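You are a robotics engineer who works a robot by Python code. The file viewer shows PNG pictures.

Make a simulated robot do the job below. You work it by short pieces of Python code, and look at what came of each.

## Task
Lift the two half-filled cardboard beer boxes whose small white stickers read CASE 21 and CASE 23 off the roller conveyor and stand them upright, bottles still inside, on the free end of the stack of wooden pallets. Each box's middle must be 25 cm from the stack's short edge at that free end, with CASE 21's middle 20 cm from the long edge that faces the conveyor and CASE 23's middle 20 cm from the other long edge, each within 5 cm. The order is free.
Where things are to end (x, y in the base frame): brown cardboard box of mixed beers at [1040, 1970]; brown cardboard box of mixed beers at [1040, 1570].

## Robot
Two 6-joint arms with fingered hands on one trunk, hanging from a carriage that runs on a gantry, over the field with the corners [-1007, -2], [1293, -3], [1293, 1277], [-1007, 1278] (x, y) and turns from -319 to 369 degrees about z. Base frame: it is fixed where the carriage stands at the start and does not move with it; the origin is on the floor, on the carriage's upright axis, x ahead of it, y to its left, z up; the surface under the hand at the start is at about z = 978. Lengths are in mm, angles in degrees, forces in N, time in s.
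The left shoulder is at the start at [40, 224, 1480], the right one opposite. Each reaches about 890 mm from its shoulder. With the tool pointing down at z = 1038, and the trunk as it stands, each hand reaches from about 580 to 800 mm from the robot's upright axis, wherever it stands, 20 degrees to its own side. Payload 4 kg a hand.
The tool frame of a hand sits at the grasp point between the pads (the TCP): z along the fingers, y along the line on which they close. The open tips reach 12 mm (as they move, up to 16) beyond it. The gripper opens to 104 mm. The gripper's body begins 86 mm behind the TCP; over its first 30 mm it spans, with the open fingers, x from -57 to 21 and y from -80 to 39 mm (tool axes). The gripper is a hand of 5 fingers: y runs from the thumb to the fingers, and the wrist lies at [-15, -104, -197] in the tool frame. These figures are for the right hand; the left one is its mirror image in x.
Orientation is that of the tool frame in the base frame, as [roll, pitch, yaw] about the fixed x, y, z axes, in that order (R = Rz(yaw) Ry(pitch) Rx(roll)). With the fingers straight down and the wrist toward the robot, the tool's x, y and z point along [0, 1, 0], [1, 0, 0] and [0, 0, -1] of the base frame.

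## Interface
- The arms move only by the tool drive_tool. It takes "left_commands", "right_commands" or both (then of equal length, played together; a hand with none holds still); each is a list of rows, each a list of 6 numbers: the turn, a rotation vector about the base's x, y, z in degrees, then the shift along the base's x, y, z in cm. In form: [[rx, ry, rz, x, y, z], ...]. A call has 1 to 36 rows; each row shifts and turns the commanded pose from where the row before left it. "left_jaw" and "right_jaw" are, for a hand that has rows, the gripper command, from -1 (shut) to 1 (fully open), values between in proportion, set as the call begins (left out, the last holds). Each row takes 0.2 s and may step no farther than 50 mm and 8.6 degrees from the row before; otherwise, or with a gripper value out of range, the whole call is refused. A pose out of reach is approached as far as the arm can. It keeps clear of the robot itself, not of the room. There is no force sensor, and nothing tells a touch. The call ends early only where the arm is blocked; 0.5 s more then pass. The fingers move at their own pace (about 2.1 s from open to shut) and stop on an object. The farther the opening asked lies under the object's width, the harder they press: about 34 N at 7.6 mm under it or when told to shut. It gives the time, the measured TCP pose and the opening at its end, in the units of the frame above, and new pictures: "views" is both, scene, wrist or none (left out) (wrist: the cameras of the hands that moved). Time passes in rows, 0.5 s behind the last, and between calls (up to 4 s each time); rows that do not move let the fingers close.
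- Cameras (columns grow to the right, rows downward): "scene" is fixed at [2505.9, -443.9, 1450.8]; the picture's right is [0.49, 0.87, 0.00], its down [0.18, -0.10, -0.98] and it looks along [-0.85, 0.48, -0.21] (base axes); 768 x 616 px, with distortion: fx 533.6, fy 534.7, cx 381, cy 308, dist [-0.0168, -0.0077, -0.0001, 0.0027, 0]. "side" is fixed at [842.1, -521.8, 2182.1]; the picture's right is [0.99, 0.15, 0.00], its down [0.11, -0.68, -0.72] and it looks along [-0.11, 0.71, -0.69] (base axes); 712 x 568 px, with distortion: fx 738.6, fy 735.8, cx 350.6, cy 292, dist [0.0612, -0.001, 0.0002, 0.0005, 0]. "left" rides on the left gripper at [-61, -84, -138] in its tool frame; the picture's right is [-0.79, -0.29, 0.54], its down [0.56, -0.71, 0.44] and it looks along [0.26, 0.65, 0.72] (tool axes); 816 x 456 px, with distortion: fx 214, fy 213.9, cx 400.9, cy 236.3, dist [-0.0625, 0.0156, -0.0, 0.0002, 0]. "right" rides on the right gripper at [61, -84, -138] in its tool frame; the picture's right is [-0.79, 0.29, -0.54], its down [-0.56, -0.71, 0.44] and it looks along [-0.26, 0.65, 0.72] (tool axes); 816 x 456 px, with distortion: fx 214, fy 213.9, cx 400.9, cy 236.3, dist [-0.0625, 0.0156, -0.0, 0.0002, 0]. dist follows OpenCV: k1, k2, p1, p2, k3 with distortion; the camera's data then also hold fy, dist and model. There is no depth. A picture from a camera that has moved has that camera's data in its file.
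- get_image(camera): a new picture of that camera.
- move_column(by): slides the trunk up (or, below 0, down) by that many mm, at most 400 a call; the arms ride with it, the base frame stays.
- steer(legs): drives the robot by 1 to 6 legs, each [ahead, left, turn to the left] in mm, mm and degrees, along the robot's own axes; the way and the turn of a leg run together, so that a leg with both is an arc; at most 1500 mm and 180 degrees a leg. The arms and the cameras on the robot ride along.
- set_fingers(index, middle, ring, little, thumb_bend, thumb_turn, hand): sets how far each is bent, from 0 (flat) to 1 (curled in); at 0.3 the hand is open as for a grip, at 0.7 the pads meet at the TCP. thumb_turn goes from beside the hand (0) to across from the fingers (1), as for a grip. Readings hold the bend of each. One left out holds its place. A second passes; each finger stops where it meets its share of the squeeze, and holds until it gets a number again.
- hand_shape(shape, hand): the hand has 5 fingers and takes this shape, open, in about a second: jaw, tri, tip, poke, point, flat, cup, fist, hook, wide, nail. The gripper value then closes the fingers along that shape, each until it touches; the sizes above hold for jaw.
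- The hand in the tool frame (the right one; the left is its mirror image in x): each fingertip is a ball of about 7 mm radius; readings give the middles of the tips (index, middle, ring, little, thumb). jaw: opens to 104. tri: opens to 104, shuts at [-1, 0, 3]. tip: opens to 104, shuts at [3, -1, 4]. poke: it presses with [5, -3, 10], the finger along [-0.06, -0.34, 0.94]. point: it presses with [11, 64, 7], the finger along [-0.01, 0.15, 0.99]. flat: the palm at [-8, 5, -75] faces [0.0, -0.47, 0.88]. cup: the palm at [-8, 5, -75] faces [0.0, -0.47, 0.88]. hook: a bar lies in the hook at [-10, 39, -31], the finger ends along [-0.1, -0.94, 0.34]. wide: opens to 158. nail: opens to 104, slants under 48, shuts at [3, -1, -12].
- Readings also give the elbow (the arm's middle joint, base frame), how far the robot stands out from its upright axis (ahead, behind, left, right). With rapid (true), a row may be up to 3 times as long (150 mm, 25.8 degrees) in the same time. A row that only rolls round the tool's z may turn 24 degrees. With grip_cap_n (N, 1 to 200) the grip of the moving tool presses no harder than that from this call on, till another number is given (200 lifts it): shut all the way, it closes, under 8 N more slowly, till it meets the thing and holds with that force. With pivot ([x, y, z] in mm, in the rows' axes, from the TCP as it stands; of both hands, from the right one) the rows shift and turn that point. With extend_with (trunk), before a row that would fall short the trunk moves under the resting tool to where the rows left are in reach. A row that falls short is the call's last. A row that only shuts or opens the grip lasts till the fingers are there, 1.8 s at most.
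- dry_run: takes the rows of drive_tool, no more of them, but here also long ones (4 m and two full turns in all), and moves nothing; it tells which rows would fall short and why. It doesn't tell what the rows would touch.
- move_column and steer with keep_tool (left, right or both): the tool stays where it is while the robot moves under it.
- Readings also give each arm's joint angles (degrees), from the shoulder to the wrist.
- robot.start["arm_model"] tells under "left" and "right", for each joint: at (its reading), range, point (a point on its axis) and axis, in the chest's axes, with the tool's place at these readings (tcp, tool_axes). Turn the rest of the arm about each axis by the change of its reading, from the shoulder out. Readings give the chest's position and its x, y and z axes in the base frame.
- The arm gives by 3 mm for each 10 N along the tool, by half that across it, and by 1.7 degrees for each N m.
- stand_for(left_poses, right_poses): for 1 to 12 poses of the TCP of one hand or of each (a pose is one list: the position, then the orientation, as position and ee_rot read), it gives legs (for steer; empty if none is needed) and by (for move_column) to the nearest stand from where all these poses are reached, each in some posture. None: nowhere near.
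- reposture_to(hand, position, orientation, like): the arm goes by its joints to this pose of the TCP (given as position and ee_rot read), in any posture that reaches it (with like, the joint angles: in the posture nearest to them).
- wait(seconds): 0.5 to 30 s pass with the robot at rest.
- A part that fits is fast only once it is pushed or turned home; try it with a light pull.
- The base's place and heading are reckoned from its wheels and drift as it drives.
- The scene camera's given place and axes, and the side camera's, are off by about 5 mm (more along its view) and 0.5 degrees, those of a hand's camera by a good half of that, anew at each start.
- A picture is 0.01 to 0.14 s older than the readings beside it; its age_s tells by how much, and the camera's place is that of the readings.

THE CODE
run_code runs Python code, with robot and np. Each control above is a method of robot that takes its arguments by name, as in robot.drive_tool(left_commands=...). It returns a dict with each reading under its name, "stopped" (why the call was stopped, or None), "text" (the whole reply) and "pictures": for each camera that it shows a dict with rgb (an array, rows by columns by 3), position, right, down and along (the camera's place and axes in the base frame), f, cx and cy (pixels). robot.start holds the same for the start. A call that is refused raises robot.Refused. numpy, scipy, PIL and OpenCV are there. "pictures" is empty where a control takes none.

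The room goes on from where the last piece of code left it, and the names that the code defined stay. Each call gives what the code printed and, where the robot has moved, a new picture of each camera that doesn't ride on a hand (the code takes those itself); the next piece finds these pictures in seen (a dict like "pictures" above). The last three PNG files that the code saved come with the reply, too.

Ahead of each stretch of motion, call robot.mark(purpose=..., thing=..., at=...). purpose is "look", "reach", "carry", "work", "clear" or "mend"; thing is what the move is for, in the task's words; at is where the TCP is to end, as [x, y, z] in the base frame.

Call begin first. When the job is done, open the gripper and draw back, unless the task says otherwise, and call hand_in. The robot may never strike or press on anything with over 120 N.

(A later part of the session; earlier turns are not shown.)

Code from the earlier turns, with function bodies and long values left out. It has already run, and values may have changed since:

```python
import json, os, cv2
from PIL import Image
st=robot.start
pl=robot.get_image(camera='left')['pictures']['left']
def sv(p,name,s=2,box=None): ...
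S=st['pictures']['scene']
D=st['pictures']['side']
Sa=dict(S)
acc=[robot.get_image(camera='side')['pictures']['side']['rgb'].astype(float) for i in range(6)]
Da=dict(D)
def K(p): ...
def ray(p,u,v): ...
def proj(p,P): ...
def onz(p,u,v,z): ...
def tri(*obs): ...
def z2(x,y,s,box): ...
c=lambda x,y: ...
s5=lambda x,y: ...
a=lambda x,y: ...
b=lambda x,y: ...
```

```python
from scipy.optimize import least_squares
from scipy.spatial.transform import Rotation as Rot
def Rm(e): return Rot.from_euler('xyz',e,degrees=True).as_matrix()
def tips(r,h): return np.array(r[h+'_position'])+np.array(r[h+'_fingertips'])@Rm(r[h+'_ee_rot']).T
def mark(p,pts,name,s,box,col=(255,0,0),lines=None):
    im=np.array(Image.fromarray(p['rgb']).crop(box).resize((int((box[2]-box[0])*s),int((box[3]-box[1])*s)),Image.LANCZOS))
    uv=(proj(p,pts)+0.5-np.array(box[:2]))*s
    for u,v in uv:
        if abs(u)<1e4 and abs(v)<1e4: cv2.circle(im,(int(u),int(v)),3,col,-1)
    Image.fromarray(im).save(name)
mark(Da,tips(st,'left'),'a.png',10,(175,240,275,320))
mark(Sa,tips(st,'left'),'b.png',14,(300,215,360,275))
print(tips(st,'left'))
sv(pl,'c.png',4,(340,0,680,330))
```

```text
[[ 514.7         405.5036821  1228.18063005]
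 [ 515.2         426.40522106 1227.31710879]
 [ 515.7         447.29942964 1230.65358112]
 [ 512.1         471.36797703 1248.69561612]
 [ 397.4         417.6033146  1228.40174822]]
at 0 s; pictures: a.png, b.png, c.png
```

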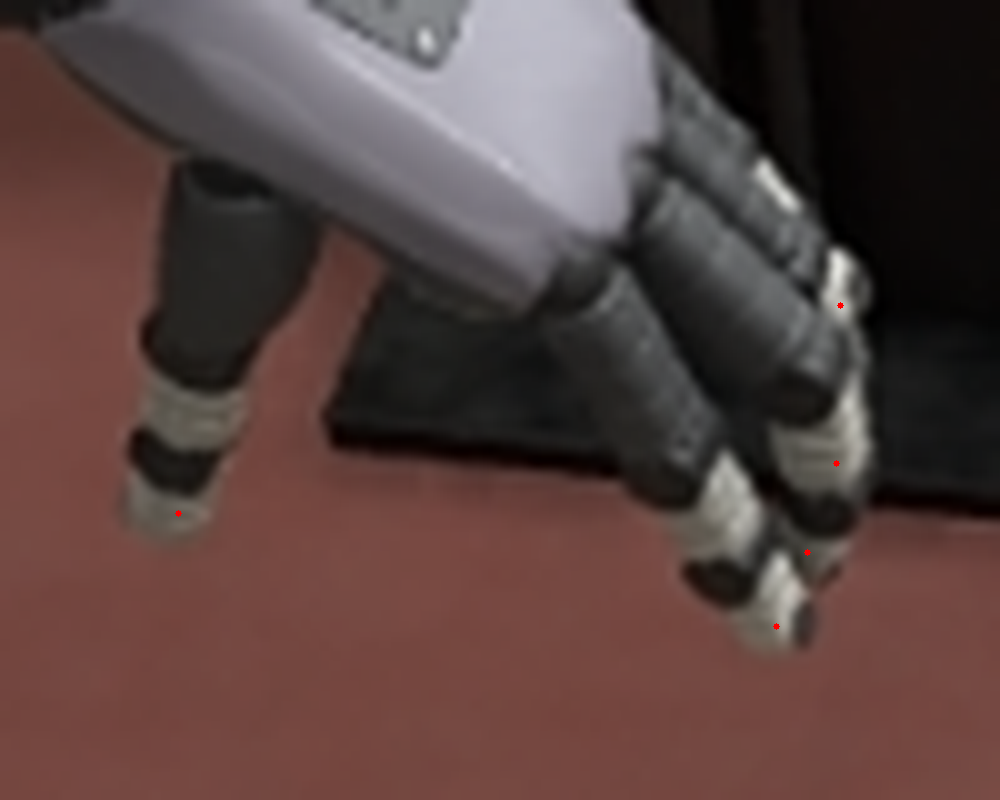

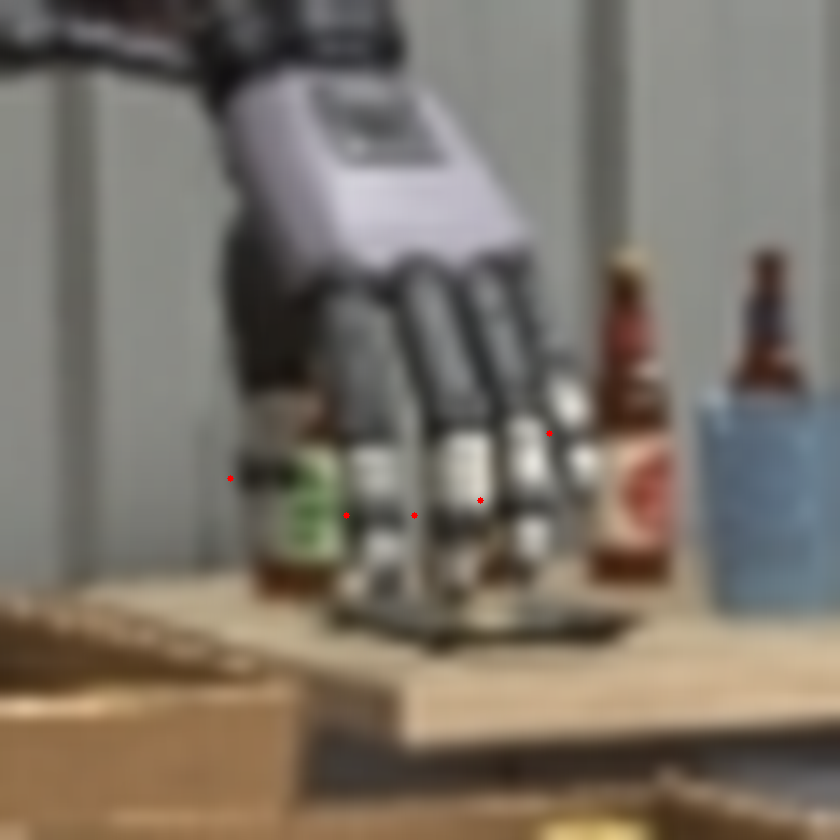

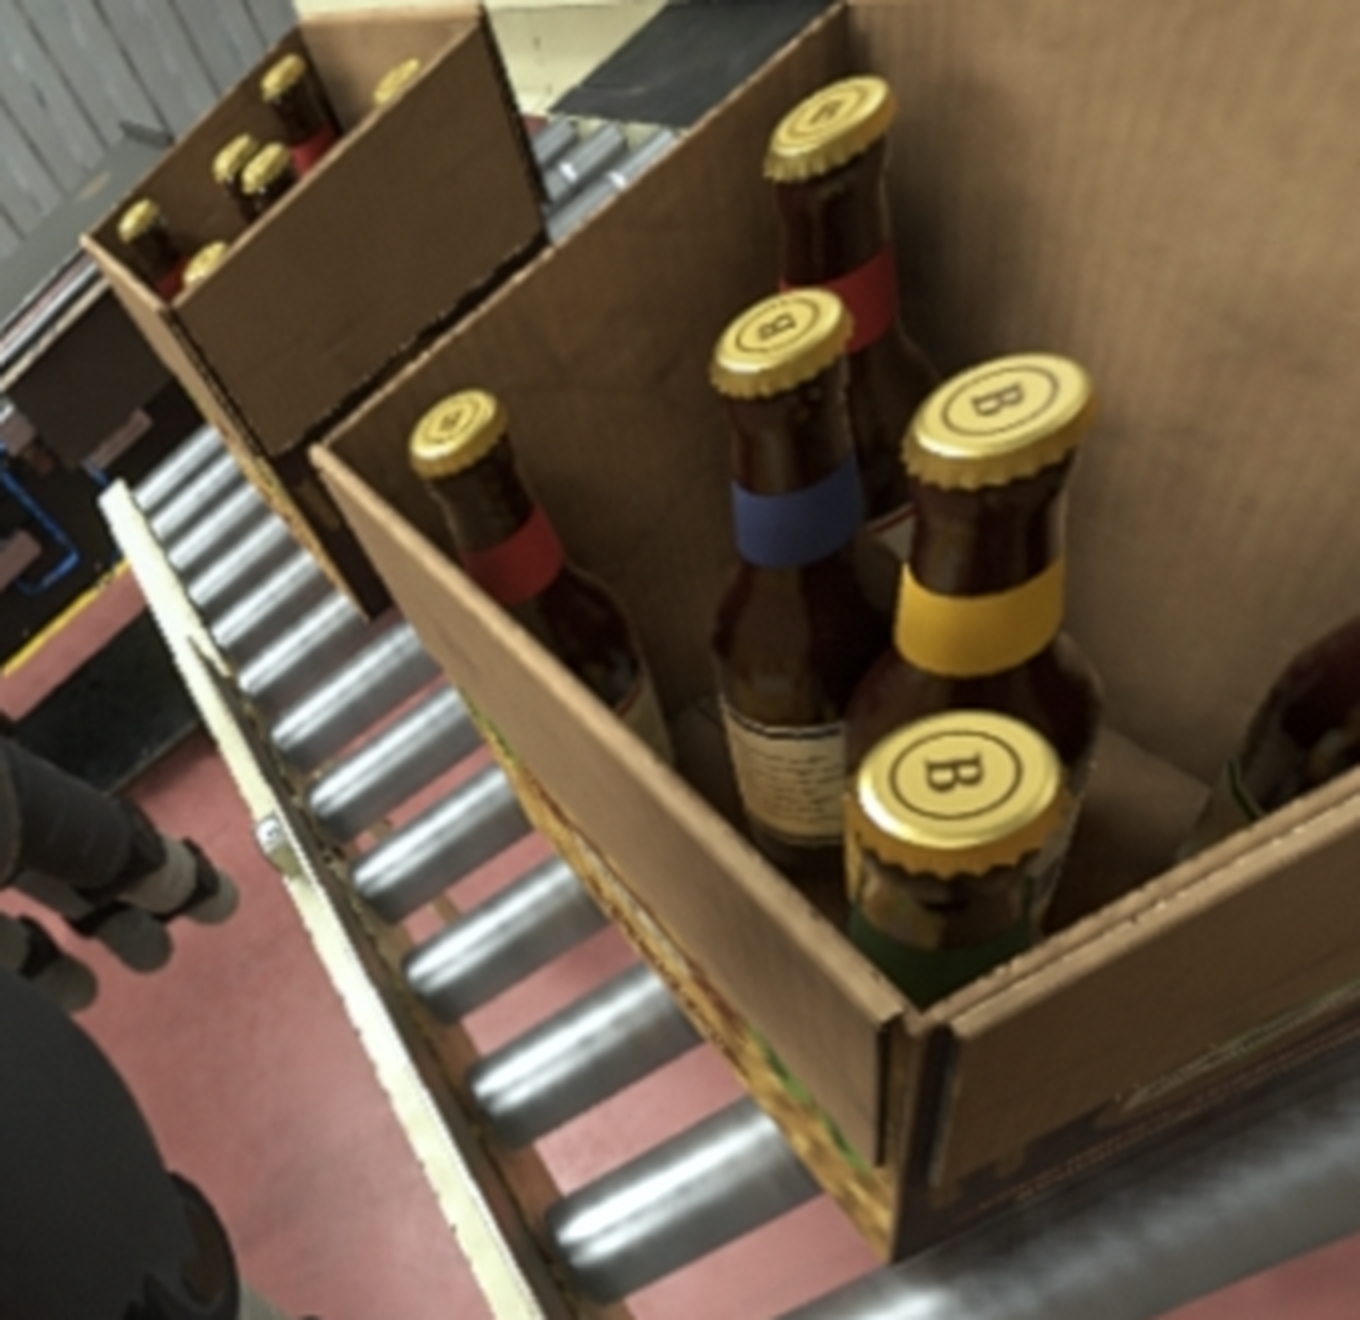

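```python
A10=lambda x,y:z2(x,y,10,(270,260)); B4=lambda x,y:z2(x,y,4,(120,320)); C4=lambda x,y:z2(x,y,4,(420,350))
L4=lambda x,y:z2(x,y,4,(340,0)); PA=lambda x,y:z2(x,y,5,(520,340)); PB=lambda x,y:z2(x,y,4,(400,70))
obs={
'21--':{'S':A10(220,148),'D':C4(122,458),'L':L4(482,8)},
'21+-':{'S':A10(548,262),'D':C4(826,553),'L':L4(298,26)},
'21++':{'S':A10(1142,205),'D':C4(770,144),'L':L4(86,238)},
'21-+':{'S':A10(778,105),'D':C4(145,68),'L':L4(168,306)},
'21b+-':{'S':A10(550,1085),'D':C4(688,862)},
'21b--':{'S':A10(245,885),'D':C4(72,765)},
'23--':{'S':s5(403,198),'D':B4(108,415)},
'23+-':{'S':s5(512,238),'D':B4(736,495),'L':L4(842,3)},
'23++':{'S':s5(757,219),'D':B4(825,127),'L':L4(316,450)},
'23-+':{'S':s5(648,188),'D':B4(264,62),'L':L4(918,1022)},
'23b+-':{'S':s5(517,562),'D':B4(758,810)},
'23b--':{'S':s5(420,492),'D':B4(200,735)},
'c23-+':{'D':B4(312,137),'L':L4(955,772)},
'c23y':{'D':B4(410,265),'L':L4(998,400)},
'c23b':{'D':B4(557,283),'L':L4(777,327)},
'c23++':{'D':B4(736,187),'L':L4(452,424)},
'c23+-':{'D':B4(671,424),'L':L4(822,112)},
'pn':{'S':PA(116,256),'D':PB(100,720)},
'pf':{'S':PA(648,128),'D':PB(165,220)},
'k1':{'S':PA(592,397),'D':PB(628,696)},
'k2':{'S':PA(828,410),'D':PB(750,598)},
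'k3':{'S':PA(372,240),'D':PB(232,550)},
'floor':{'S':PA(80,812),'D':PB(68,1170)},
'valve':{'S':z2(571,452,5,(450,230)),'D':z2(798,476,4,(170,0))},
'pedtop':{'S':z2(462,218,5,(450,230)),'D':z2(625,232,4,(170,0))},
'idx':{'S':z2(380,572,14,(300,215)),'D':z2(772,625,10,(175,240))},
'thumb':{'D':z2(168,512,10,(175,240))},
}
cams={'S':S,'D':D,'L':pl}
T=tips(st,'left')
known={'idx':T[0],'thumb':T[4]}
def adj(p,x):
    R=Rot.from_rotvec(np.radians(x[:3])).as_matrix(); q=dict(p)
    for k in('right','down','along'): q[k]=R@np.array(p[k])
    q['position']=np.array(p['position'])+x[3:6]; return q
names=list(obs)
X0=[known[n] if n in known else tri(*[(cams[c],*uv) for c,uv in obs[n].items()])[0] for n in names]
def res(x):
    cs={c:adj(cams[c],x[6*i:6*i+6]) for i,c in enumerate(cams)}
    P=x[18:].reshape(-1,3); r=[]
    for i,c in enumerate(cams):
        k=0.6 if c=='L' else 1
        r+=list(x[6*i:6*i+3]/(0.4*k))+list(x[6*i+3:6*i+6]/(5*k))
    for n,p in zip(names,P):
        for c,uv in obs[n].items(): r+=list((proj(cs[c],p)[0]-uv)/(0.7 if c!='L' else 1.0))
        if n in known: r+=list((p-known[n])/1.5)
        if n=='floor': r.append(p[2]/4)
    return np.array(r)
sol=least_squares(res,np.r_[np.zeros(18),np.ravel(X0)],loss='soft_l1')
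print(sol.x[:18].reshape(3,6).round(2),sol.cost)
PT=dict(zip(names,sol.x[18:].reshape(-1,3)))
for n in names: print(n,PT[n].round(1))
xS,xD,xL=sol.x[:6],sol.x[6:12],sol.x[12:18]
Sc=adj(S,xS);Dc=adj(D,xD)

AM=st['arm_model']
def fk(h,q):
    m=AM[h]; R=np.eye(3); t=np.zeros(3); pts=[]
    for i in range(7):
        ax=np.array(m['axis'][i],float); p=np.array(m['point'][i],float)
        pts.append(R@p+t)
        if np.linalg.norm(ax)<.5: continue
        Ri=Rot.from_rotvec(ax/np.linalg.norm(ax)*np.radians(q[i]-m['at'][i])).as_matrix()
        t=R@(p-Ri@p)+t; R=R@Ri
    return R@np.array(m['tcp'])+t, R@np.array(m['tool_axes']).T, np.array(pts)
idx=[0,1,3,4,5,6]
def ik(h,p,R,q0):
    rg=np.array(AM[h]['range'],float)[idx]
    def f(x):
        q=np.zeros(7);q[idx]=x;pp,RR,_=fk(h,q)
        return np.r_[pp-p,200*Rot.from_matrix(RR@R.T).as_rotvec()]
    s=least_squares(f,np.clip(np.array(q0,float)[idx],rg[:,0]+.01,rg[:,1]-.01),bounds=(rg[:,0],rg[:,1]))
    q=np.zeros(7);q[idx]=s.x;return q,np.linalg.norm(s.fun)
RL=Rm([180,0,0]); RR_=Rm([180,0,180])
print(RL.round(1),RR_.round(1))
for dx in (400,450,500,550,600,650,700,750):
  for dz in (-100,-200,-300,-420):
    q,e=ik('left',np.array([dx,97,dz]),RL,AM['left']['at'])
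    print(dx,dz,q.round(0),round(e,1),fk('left',q)[2][3].round(0))
```

```text
[[ 0.34  0.21  0.24 -0.79 -1.32  4.14]
 [-0.16  0.14  0.07  5.31  1.6   2.95]
 [ 0.19  0.12 -0.14 -0.28  1.04 -7.67]] 10.38906118934923
21-- [ 896.   120.8 1218.4]
21+- [1151.5  123.1 1217.4]
21++ [1150.   314.2 1219. ]
21-+ [ 894.6  315.  1218.9]
21b+- [1152.1  120.5  980.4]
21b-- [895.2 123.6 975.6]
23-- [ 417.1  121.7 1220. ]
23+- [ 669.4  125.4 1215.7]
23++ [ 669.1  317.2 1216.5]
23-+ [ 414.9  317.6 1216. ]
23b+- [668.4 122.5 978.4]
23b-- [412.8 121.2 979.1]
c23-+ [ 448.1  283.2 1210.2]
c23y [ 510.4  220.2 1210.7]
c23b [ 573.4  220.2 1210.5]
c23++ [ 636.4  283.  1210.1]
c23+- [ 636.4  157.3 1211.6]
pn [ 795.8 1369.4  574. ]
pf [ 794.7 2156.6  578.4]
k1 [1228.3 1462.7  576.9]
k2 [1336.6 1611.6  576.3]
k3 [ 891.3 1607.2  581.2]
floor [8.0260e+02 1.3671e+03 1.1000e+00]
valve [ 552.4 1748.1  824.7]
pedtop [ 412.4 1709.5 1059.2]
idx [ 515.   405.4 1228.2]
thumb [ 396.9  417.4 1228.4]
[[ 1.  0.  0.]
 [ 0. -1. -0.]
 [ 0.  0. -1.]] [[-1.  0.  0.]
 [ 0.  1.  0.]
 [ 0.  0. -1.]]
400 -100 [  40.   18.    0.  136.   96. -115.   -7.] 59.1 [ 274.  331. -230.]
400 -200 [  24.   14.    0.  136.   82. -115.  -24.] 58.6 [ 204.  305. -293.]
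400 -300 [  12.    4.    0.  130.   62. -115.  -46.] 53.3 [ 140.  244. -330.]
400 -420 [   7.  -15.    0.  114.   25. -115.  -75.] 12.6 [ 112.  132. -326.]
450 -100 [  42.   14.    0.  127.   90. -115.  -16.] 68.6 [ 285.  309. -228.]
450 -200 [  28.    9.    0.  126.   76. -115.  -32.] 63.6 [ 228.  279. -284.]
450 -300 [  19.   -1.    0.  119.   55. -115.  -52.] 50.6 [ 181.  216. -315.]
450 -420 [  16.  -13.    0.  103.   27. -115.  -74.] 0.2 [ 164.  144. -313.]
500 -100 [  45.   10.    0.  116.   81. -115.  -25.] 74.1 [ 302.  280. -218.]
500 -200 [  34.    4.    0.  114.   67. -115.  -40.] 63.9 [ 258.  247. -267.]
500 -300 [  28.   -6.    0.  106.   44. -115.  -59.] 40.8 [ 226.  186. -289.]
500 -420 [  24.  -11.    0.   92.   29. -111.  -74.] 0.0 [ 207.  157. -295.]
550 -100 [  51.    4.    0.  102.   70. -115.  -35.] 72.9 [ 326.  246. -192.]
550 -200 [  43.   -2.    0.   98.   54. -115.  -49.] 55.6 [ 295.  211. -233.]
550 -300 [  38.   -9.    0.   90.   36. -115.  -64.] 21.6 [ 273.  170. -250.]
550 -420 [  33.   -9.    0.   78.   30. -105.  -75.] 0.0 [ 250.  168. -269.]
600 -100 [  64.   -4.    0.   76.   52. -115.  -49.] 58.2 [ 362.  202. -123.]
600 -200 [  55.   -7.    0.   76.   42. -115.  -59.] 32.4 [ 338.  183. -169.]
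600 -300 [  48.   -8.    0.   74.   34. -113.  -68.] 0.0 [ 313.  172. -205.]
600 -420 [ 43.  -8.   0.  60.  32. -98. -79.] 0.0 [ 296.  177. -227.]
650 -100 [  81.   -7.    0.   44.   40. -115.  -62.] 11.4 [382. 184. -24.]
650 -200 [  66.   -7.    0.   57.   37. -113.  -65.] 0.0 [ 364.  180. -111.]
650 -300 [  59.   -7.    0.   51.   34. -104.  -73.] 0.0 [ 349.  180. -149.]
650 -420 [ 65.  -6.   0.  17.  35. -80. -90.] 0.3 [ 364.  185. -114.]
700 -100 [  93.   -6.    0.   18.   38. -100.  -73.] 12.4 [380. 187.  50.]
700 -200 [ 85.  -6.   0.  17.  36. -94. -78.] 7.9 [383. 186.  -1.]
700 -300 [ 76.  -6.   0.  17.  35. -86. -84.] 13.2 [380. 185. -51.]
700 -420 [ 66.  -6.   0.  17.  34. -74. -90.] 32.7 [ 365.  184. -110.]
750 -100 [ 93.  -6.   0.  17.  37. -93. -75.] 45.6 [380. 188.  47.]
750 -200 [ 85.  -6.   0.  17.  35. -87. -80.] 41.3 [384. 187.  -1.]
750 -300 [ 77.  -6.   0.  17.  34. -79. -85.] 46.5 [380. 185. -50.]
750 -420 [ 67.  -7.   0.  16.  34. -68. -91.] 65.9 [ 366.  183. -107.]
at 0 s; pictures: none, as the robot has not moved
```

```python
def Ry(d): return Rot.from_euler('y',d,degrees=True).as_matrix()
def Rz(d): return Rot.from_euler('z',d,degrees=True).as_matrix()
for tilt in (10,15,20,25):
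  print('tilt',tilt)
  for dx in (540,600,700):
    for dz in (-250,-330,-450):
      q,e=ik('left',np.array([dx,97,dz]),Ry(-tilt)@RL,[30,-5,0,80,30,-100,-70])
      print(dx,dz,q.round(0),round(e,1),fk('left',q)[2][3].round(0))
print((Ry(-20)@RL).round(2))
eul=lambda R:Rot.from_matrix(R).as_euler('xyz',degrees=True)
for c,h in (((542,220,1177),0),((1040,1970,776),90)):
    c=np.array(c,float)
    lp=[list(c+Rz(h)@[0,97,z])+list(eul(Rz(h)@Ry(-20)@RL)) for z in (0,100)]
    rp=[list(c+Rz(h)@[0,-97,z])+list(eul(Rz(h)@Ry(-20)@RR_)) for z in (0,100)]
    print(robot.stand_for(left_poses=lp,right_poses=rp))
```

```text
tilt 10
540 -250 [  35.   -9.    0.  105.   38. -115.  -64.] 31.3 [ 258.  169. -263.]
540 -330 [  31.  -12.    0.   99.   28. -114.  -73.] 0.0 [ 238.  150. -273.]
540 -450 [ 24. -10.   0.  86.  27. -98. -83.] 0.0 [ 207.  161. -296.]
600 -250 [  46.  -10.    0.   87.   32. -115.  -68.] 2.3 [ 305.  164. -213.]
600 -330 [  40.  -10.    0.   82.   30. -107.  -75.] 0.0 [ 282.  165. -240.]
600 -450 [ 35.  -8.   0.  68.  29. -91. -85.] 0.0 [ 262.  173. -260.]
700 -250 [ 67.  -7.   0.  45.  33. -97. -79.] 0.0 [ 366.  181. -107.]
700 -330 [ 64.  -7.   0.  35.  33. -87. -86.] 0.0 [ 361.  183. -120.]
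700 -450 [ 63.  -6.   0.  17.  35. -67. -98.] 18.2 [ 359.  184. -127.]
tilt 15
540 -250 [  33.  -11.    0.  108.   32. -115.  -68.] 23.4 [ 249.  155. -266.]
540 -330 [  28.  -13.    0.  102.   26. -112.  -76.] 0.0 [ 225.  145. -281.]
540 -450 [ 21. -11.   0.  90.  26. -95. -86.] 0.0 [ 191.  158. -304.]
600 -250 [  44.  -11.    0.   91.   30. -114.  -71.] 0.0 [ 295.  158. -224.]
600 -330 [  37.  -10.    0.   87.   28. -105.  -78.] 0.0 [ 269.  161. -252.]
600 -450 [ 32.  -9.   0.  73.  28. -89. -88.] 0.0 [ 246.  170. -272.]
700 -250 [ 62.  -7.   0.  55.  32. -97. -79.] 0.0 [ 355.  178. -136.]
700 -330 [ 58.  -7.   0.  48.  32. -88. -86.] 0.0 [ 345.  180. -156.]
700 -450 [  63.   -6.    0.   17.   36.  -65. -101.] 7.6 [ 358.  185. -130.]
tilt 20
540 -250 [  32.  -14.    0.  111.   28. -115.  -73.] 14.7 [ 241.  140. -269.]
540 -330 [  26.  -14.    0.  106.   24. -109.  -80.] 0.0 [ 211.  139. -288.]
540 -450 [ 18. -12.   0.  93.  25. -92. -90.] 0.0 [ 175.  154. -310.]
600 -250 [  41.  -12.    0.   96.   28. -112.  -74.] 0.0 [ 284.  153. -235.]
600 -330 [  34.  -11.    0.   91.   27. -102.  -81.] 0.0 [ 255.  157. -262.]
600 -450 [ 29.  -9.   0.  78.  28. -86. -90.] 0.0 [ 230.  167. -283.]
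700 -250 [ 57.  -8.   0.  63.  31. -96. -81.] 0.0 [ 344.  175. -158.]
700 -330 [ 53.  -8.   0.  57.  31. -87. -87.] 0.0 [ 331.  177. -181.]
700 -450 [  56.   -6.    0.   28.   35.  -67. -101.] 0.0 [ 342.  184. -164.]
tilt 25
540 -250 [  30.  -16.    0.  114.   24. -115.  -77.] 5.2 [ 233.  127. -270.]
540 -330 [  23.  -15.    0.  109.   23. -106.  -84.] 0.0 [ 197.  133. -294.]
540 -450 [ 16. -12.   0.  96.  25. -88. -93.] 0.0 [ 159.  151. -316.]
600 -250 [  38.  -13.    0.   99.   26. -109.  -78.] 0.0 [ 272.  148. -245.]
600 -330 [ 31. -12.   0.  95.  26. -99. -84.] 0.0 [ 241.  153. -272.]
600 -450 [ 26. -10.   0.  82.  27. -83. -93.] 0.0 [ 214.  164. -293.]
700 -250 [ 54.  -8.   0.  69.  30. -95. -83.] 0.0 [ 332.  172. -177.]
700 -330 [ 49.  -8.   0.  63.  30. -86. -89.] 0.0 [ 317.  175. -201.]
700 -450 [  49.   -7.    0.   42.   33.  -68. -101.] 0.0 [ 317.  182. -202.]
[[ 0.94 -0.    0.34]
 [ 0.   -1.   -0.  ]
 [ 0.34  0.   -0.94]]
{'stopped': None, 'text': 'legs: [[0.0, 150.0, 0.0]]\nby: 0.0', 'legs': [[0.0, 150.0, 0.0]], 'by': 0.0, 'pictures': {}}
{'stopped': None, 'text': 'legs: None\nby: None', 'legs': None, 'by': None, 'pictures': {}}
at 0 s; pictures: scene, side
```

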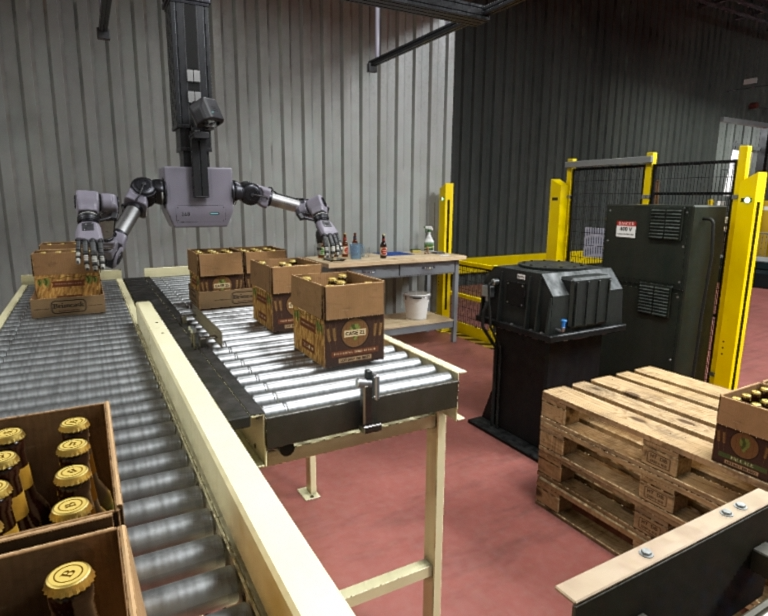

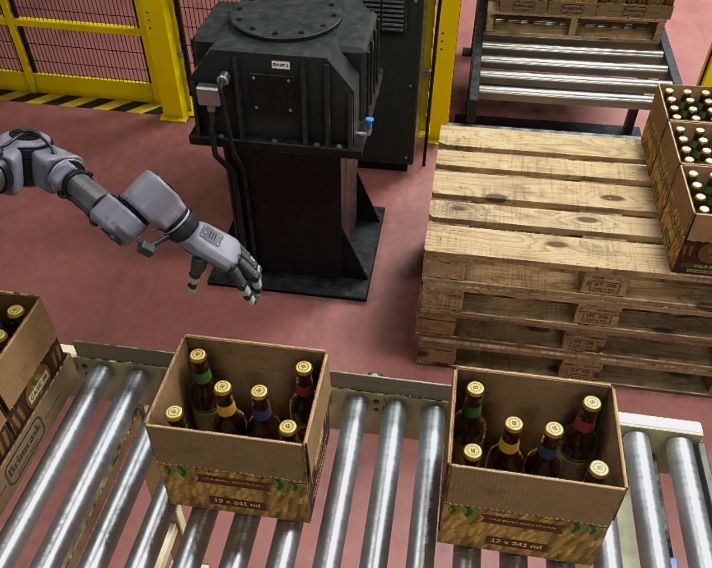

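```python
sv(Sa,'a.png',6,(10,170,230,340))
for n,uv in (('rt1',(32,319)),('rt2',(106,312)),('ct1',(200,309.5))): print(n,onz(Sc,*uv,978).round(0))
print('tray top corner',tri((Sc,*z2(1275,120,12,(180,240))),(Dc,38,295)))
print('rail',tri((Sc,460,373),(Dc,712,427)), onz(Dc,660,419,1000),onz(Dc,400,378,1000))
sv(Da,'b.png',3,(0,270,420,568))
```

```text
rt1 [   5. -675.  978.]
rt2 [  -4. -403.  978.]
ct1 [131. -36. 978.]
tray top corner (array([ 117.3,  369.8, 1220.9]), [0.6, 0.6])
rail (array([1392.7,  425. ,  993.5]), [7.8, 7.8]) [1300.83387836  432.86215731 1000.        ] [ 793.77055877  455.5625636  1000.        ]
at 0 s; pictures: a.png, b.png
```

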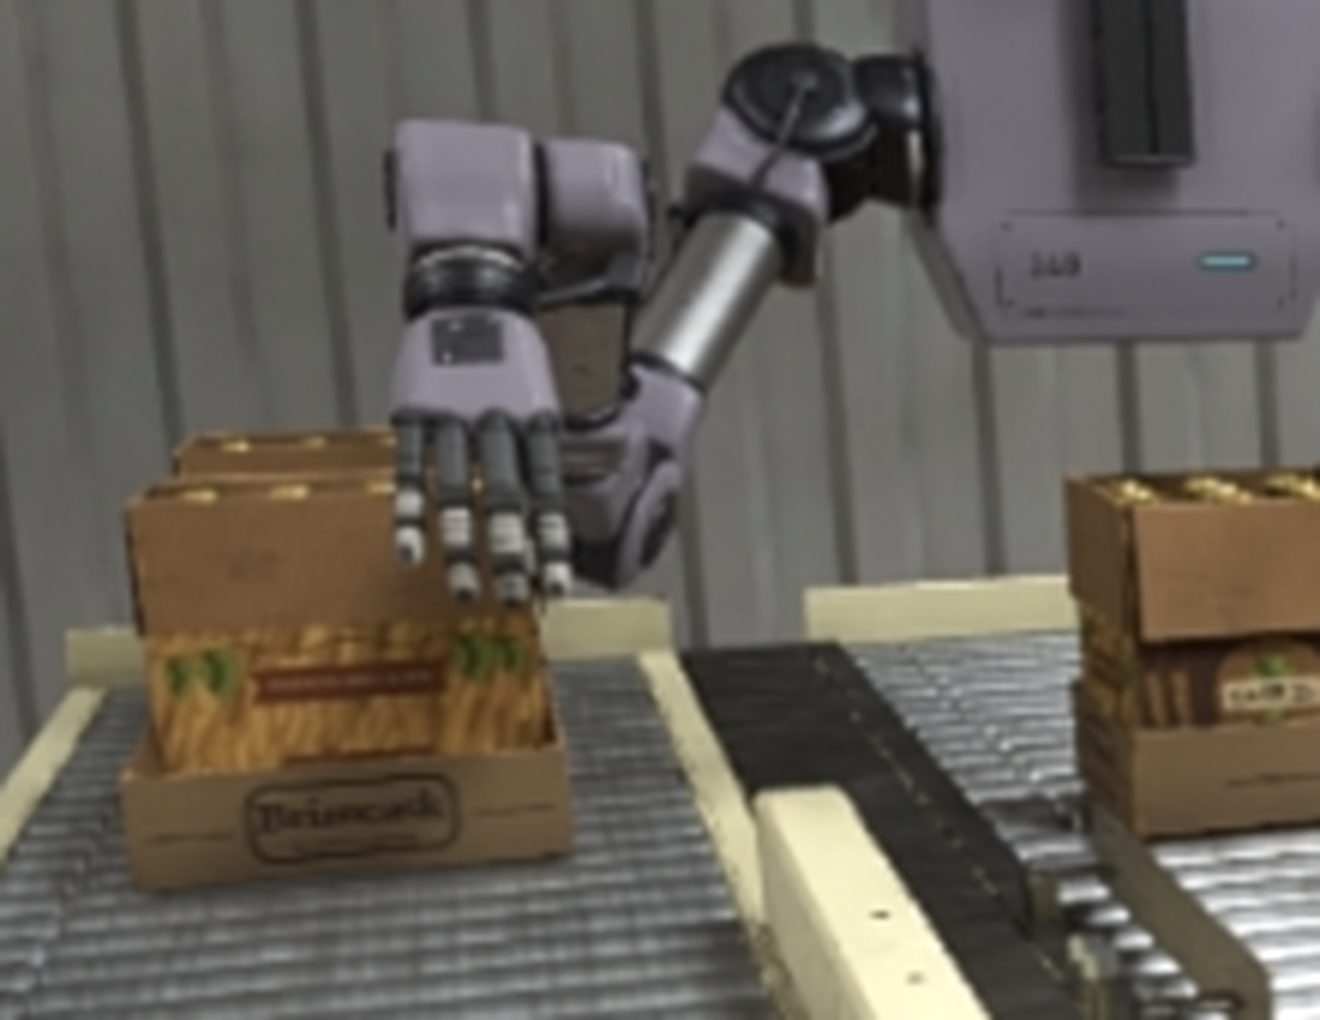

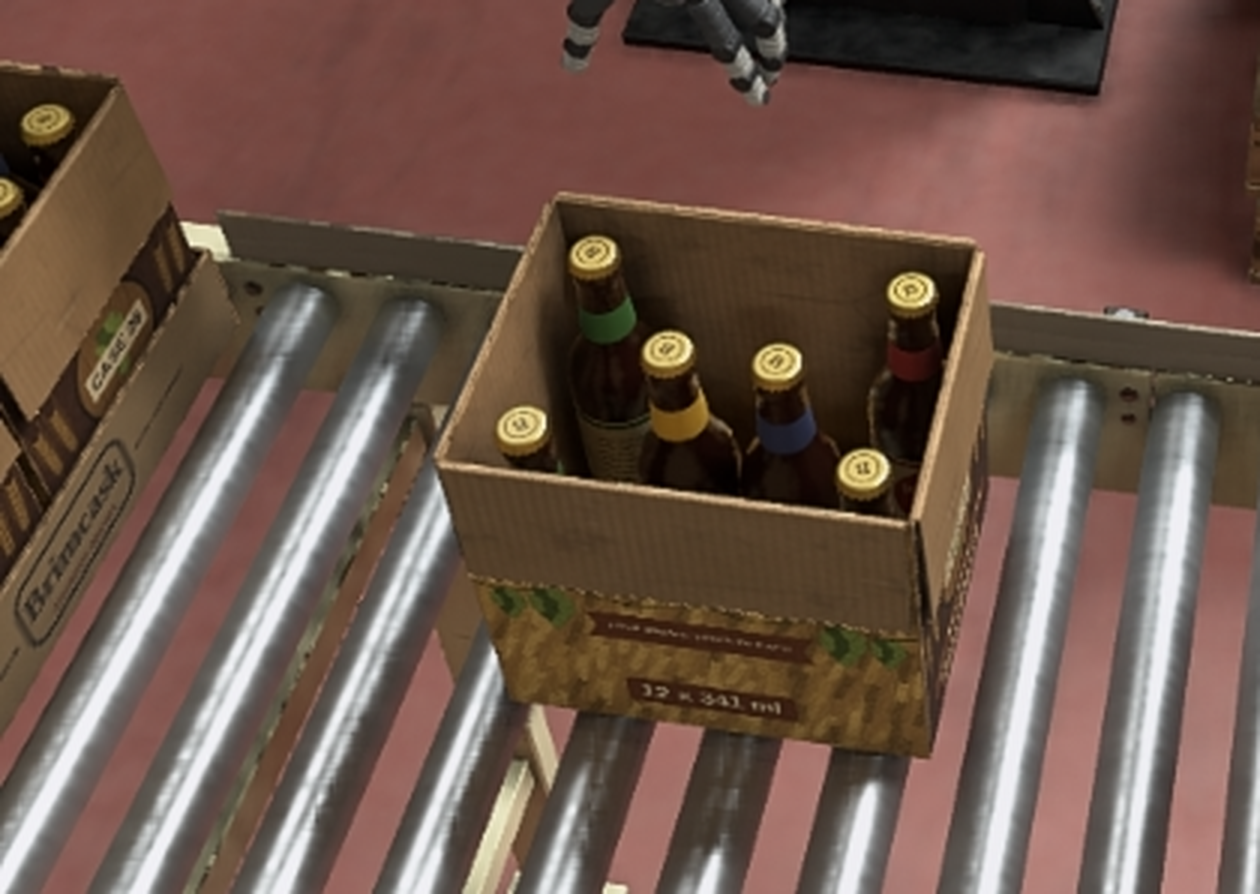

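```python
TILT=20
def show(r,keys=('stopped','time_s','left_position','left_ee_rot','left_grip_width','right_position','right_ee_rot','right_grip_width','left_joint angles','right_joint angles','robot x, y, heading','chest position')):
    for k in keys: print(k,r.get(k))
def ease(n):
    t=np.linspace(0,1,n+1); return (1-np.cos(np.pi*t))/2
def rows_from(ps,Rs):
    return [list(np.degrees(Rot.from_matrix(Rs[i+1]@Rs[i].T).as_rotvec()))+list((ps[i+1]-ps[i])/10) for i in range(len(ps)-1)]
def path(p0,R0,p1,R1,n,via=None):
    s=ease(n); p0=np.array(p0,float);p1=np.array(p1,float)
    w=Rot.from_matrix(R1@R0.T).as_rotvec()
    v=(p0+p1)/2 if via is None else np.array(via,float)
    ps=[(1-u)**2*p0+2*u*(1-u)*v+u*u*p1 for u in s]
    Rs=[Rot.from_rotvec(w*u).as_matrix()@R0 for u in s]
    return ps,Rs
def pose(r,h): return np.array(r[h+'_position'],float),Rm(r[h+'_ee_rot'])
GL=Ry(-TILT)@RL; GR=Ry(-TILT)@RR_
c23=np.array([542.5,220.3,1217.])
# model check of the way in, for the planned stand
chest=np.array([-98,220,1580.]); off=np.array([-98,220,100.])
for h,G,sg in (('left',GL,1),('right',GR,-1)):
    p0,R0=pose(st,h); ps,Rs=path(p0+off,R0,c23+[0,sg*97,55],G,18)
    q=st[h+'_joint angles']
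    for p,R in zip(ps,Rs):
        q,e=ik(h,p-chest,R,q); print(h,q.round(0),round(e,1),(fk(h,q)[2][3]+chest).round(0))
```

```text
left [-10.  79.   0. 130.  50. -62.  46.] 0.1 [ -39.  781. 1509.]
left [ -5.  71.   0. 130.  49. -69.  40.] 0.0 [ -37.  769. 1466.]
left [  0.  63.   0. 130.  48. -76.  33.] 0.0 [ -27.  750. 1424.]
left [  5.  55.   0. 129.  46. -82.  26.] 0.0 [ -12.  724. 1385.]
left [  9.  47.   0. 128.  43. -87.  17.] 0.0 [   8.  693. 1351.]
left [ 12.  39.   0. 127.  41. -91.   8.] 0.0 [  29.  658. 1324.]
left [ 16.  31.   0. 125.  39. -94.  -2.] 0.0 [  51.  620. 1304.]
left [ 19.  24.   0. 123.  36. -97. -12.] 0.0 [  73.  581. 1292.]
left [ 22.  17.   0. 120.  34. -99. -22.] 0.0 [  92.  544. 1286.]
left [  25.   11.    0.  116.   33. -100.  -31.] 0.0 [ 110.  510. 1285.]
left [  27.    6.    0.  111.   32. -101.  -41.] 0.0 [ 125.  480. 1290.]
left [  30.    2.    0.  107.   31. -101.  -49.] 0.0 [ 139.  455. 1297.]
left [  32.   -1.    0.  102.   30. -101.  -57.] 0.0 [ 152.  434. 1306.]
left [  35.   -4.    0.   97.   29. -101.  -64.] 0.0 [ 163.  418. 1316.]
left [  37.   -6.    0.   92.   29. -101.  -70.] 0.0 [ 173.  406. 1326.]
left [  39.   -8.    0.   87.   29. -101.  -74.] 0.0 [ 181.  396. 1335.]
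left [  41.   -9.    0.   84.   29. -100.  -78.] 0.0 [ 187.  390. 1343.]
left [  42.   -9.    0.   82.   29. -100.  -80.] 0.0 [ 191.  387. 1348.]
left [  42.  -10.    0.   81.   28. -100.  -81.] 0.0 [ 193.  386. 1349.]
right [ 35.  28.   0.  99.  28. -96.   4.] 0.0 [ 141. -166. 1349.]
right [ 35.  28.   0.  99.  28. -96.   4.] 0.0 [ 141. -164. 1348.]
right [ 35.  27.   0. 100.  29. -96.   2.] 0.0 [ 142. -160. 1346.]
right [ 35.  26.   0. 100.  29. -96.  -1.] 0.0 [ 143. -153. 1342.]
right [ 34.  24.   0. 101.  29. -95.  -4.] 0.0 [ 144. -143. 1337.]
right [ 34.  22.   0. 101.  29. -95.  -9.] 0.0 [ 146. -130. 1332.]
right [ 34.  19.   0. 102.  30. -95. -15.] 0.0 [ 149. -115. 1327.]
right [ 34.  16.   0. 101.  30. -95. -22.] 0.0 [ 153.  -97. 1323.]
right [ 34.  12.   0. 101.  30. -96. -29.] 0.0 [ 157.  -77. 1320.]
right [ 35.   9.   0. 100.  30. -96. -37.] 0.0 [ 162.  -56. 1319.]
right [ 36.   5.   0.  98.  31. -97. -44.] 0.0 [ 166.  -35. 1319.]
right [ 37.   2.   0.  96.  30. -98. -52.] 0.0 [ 171.  -15. 1322.]
right [ 38.  -1.   0.  93.  30. -98. -59.] 0.0 [ 176.    3. 1326.]
right [ 39.  -4.   0.  90.  30. -99. -65.] 0.0 [ 180.   19. 1331.]
right [ 40.  -6.   0.  87.  29. -99. -70.] 0.0 [ 184.   32. 1336.]
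right [ 41.  -8.   0.  85.  29. -99. -75.] 0.0 [ 188.   42. 1341.]
right [  42.   -9.    0.   83.   29. -100.  -78.] 0.0 [ 190.   49. 1346.]
right [  42.   -9.    0.   81.   28. -100.  -80.] 0.0 [ 192.   53. 1348.]
right [  42.  -10.    0.   81.   28. -100.  -81.] 0.0 [ 193.   55. 1349.]
at 0 s; pictures: none, as the robot has not moved
```

```python
robot.mark(purpose='reach',thing='beer box CASE 23',at=[542,317,1178])
r=robot.move_column(by=100)
r=robot.steer(legs=[[-98,220,0]]); show(r)
def both(r,pl_,Rl,pr_,Rr,n,vl=None,vr=None):
    return rows_from(*path(*pose(r,'left'),pl_,Rl,n,vl)),rows_from(*path(*pose(r,'right'),pr_,Rr,n,vr))
lr,rr=both(r,c23+[0,97,50],GL,c23+[0,-97,50],GR,18)
print(np.abs(np.array(lr)).max(0),np.linalg.norm(np.array(lr)[:,:3],axis=1).max())
print(robot.dry_run(left_commands=lr,right_commands=rr)['text'])
```

```text
stopped None
time_s 3.7
left_position [358.6, 636.0, 1330.2]
left_ee_rot [180.0, -0.1, 90.1]
left_grip_width 103.9
right_position [494.8, -205.5, 1346.4]
right_ee_rot [-179.9, 0.1, 90.1]
right_grip_width 103.4
left_joint angles [-6.9, 75.1, 0.0, 130.2, 49.9, -65.8, 43.1]
right_joint angles [35.4, 28.2, 0.0, 98.7, 28.4, -96.1, 4.1]
robot x, y, heading [-97.9, 218.1, 0.0]
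chest position [-97.0, 219.6, 1578.6]
[1.35728014 1.3549133  7.73699401 1.59669499 2.76708371 0.54872824] 7.971140175311619
every row is in reach
left fingertips at the last pose, as now bent (base frame): [[534.0, 259.0, 1261.0], [554.0, 258.0, 1267.0], [572.0, 258.0, 1278.0], [588.0, 262.0, 1303.0], [544.0, 376.0, 1266.0]]
right fingertips at the last pose, as now bent (base frame): [[534.0, 181.0, 1261.0], [554.0, 182.0, 1267.0], [572.0, 182.0, 1278.0], [589.0, 178.0, 1303.0], [544.0, 64.0, 1265.0]]
at 4 s; pictures: scene, side
```

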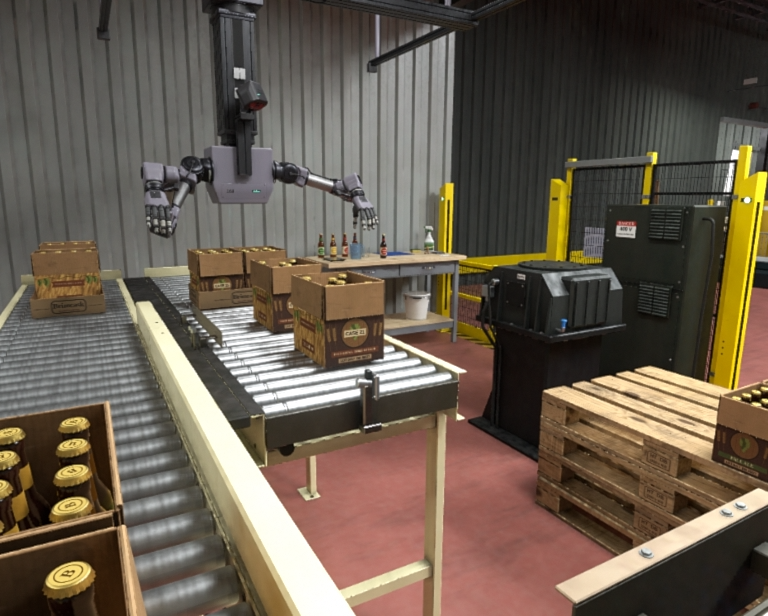

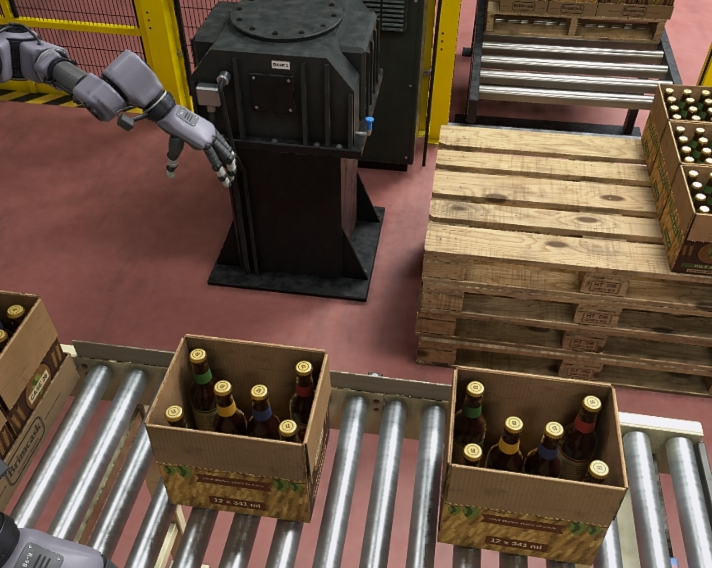

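```python
r=robot.drive_tool(left_commands=lr,right_commands=rr,left_jaw=0.1,right_jaw=0.1,views='both'); show(r)
print(r['left_fingertips'],r['right_fingertips'])
P=r['pictures']; print(P.keys())
def boxpts(c,yaw=0,L=254,W=194,H=239):
    return np.array([np.array(c)+Rz(yaw)@[sx*L/2,sy*W/2,-k*H] for k in (0,1) for sx,sy in((-1,-1),(1,-1),(1,1),(-1,1))])
def wire(p,bp,name,s=2,box=None,edges=((0,1),(1,2),(2,3),(3,0))):
    pts=np.concatenate([np.linspace(bp[i],bp[j],12) for i,j in edges])
    pts=pts[(pts-p['position'])@p['along']>20]
    mark(p,pts,name,s,box or (0,0,p['rgb'].shape[1],p['rgb'].shape[0]))
wire(P['left'],boxpts(c23),'l.png'); wire(P['right'],boxpts(c23),'r.png')
H1=r
```

```text
stopped None
time_s 7.7
left_position [542.8, 316.5, 1267.5]
left_ee_rot [-179.9, -19.8, -0.1]
left_grip_width 56.6
right_position [542.0, 123.9, 1268.1]
right_ee_rot [179.9, 19.9, 179.9]
right_grip_width 56.4
left_joint angles [42.3, -9.7, 0.0, 80.2, 28.4, -99.4, -81.0]
right_joint angles [42.0, -9.7, 0.0, 80.8, 28.4, -99.2, -80.7]
robot x, y, heading [-98.2, 218.5, 0.0]
chest position [-97.3, 220.0, 1578.5]
[[-9.8, 36.4, 4.1], [9.4, 34.7, 4.1], [29.3, 36.5, -0.1], [51.0, 35.9, -11.9], [0.2, -36.4, 2.4]] [[8.6, 35.8, 4.4], [-10.0, 35.5, 4.7], [-28.9, 35.0, -0.3], [-51.0, 36.2, -12.0], [-0.3, -36.1, 3.6]]
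dict_keys(['scene', 'right', 'left'])
at 8 s; pictures: scene, side, l.png, r.png
```

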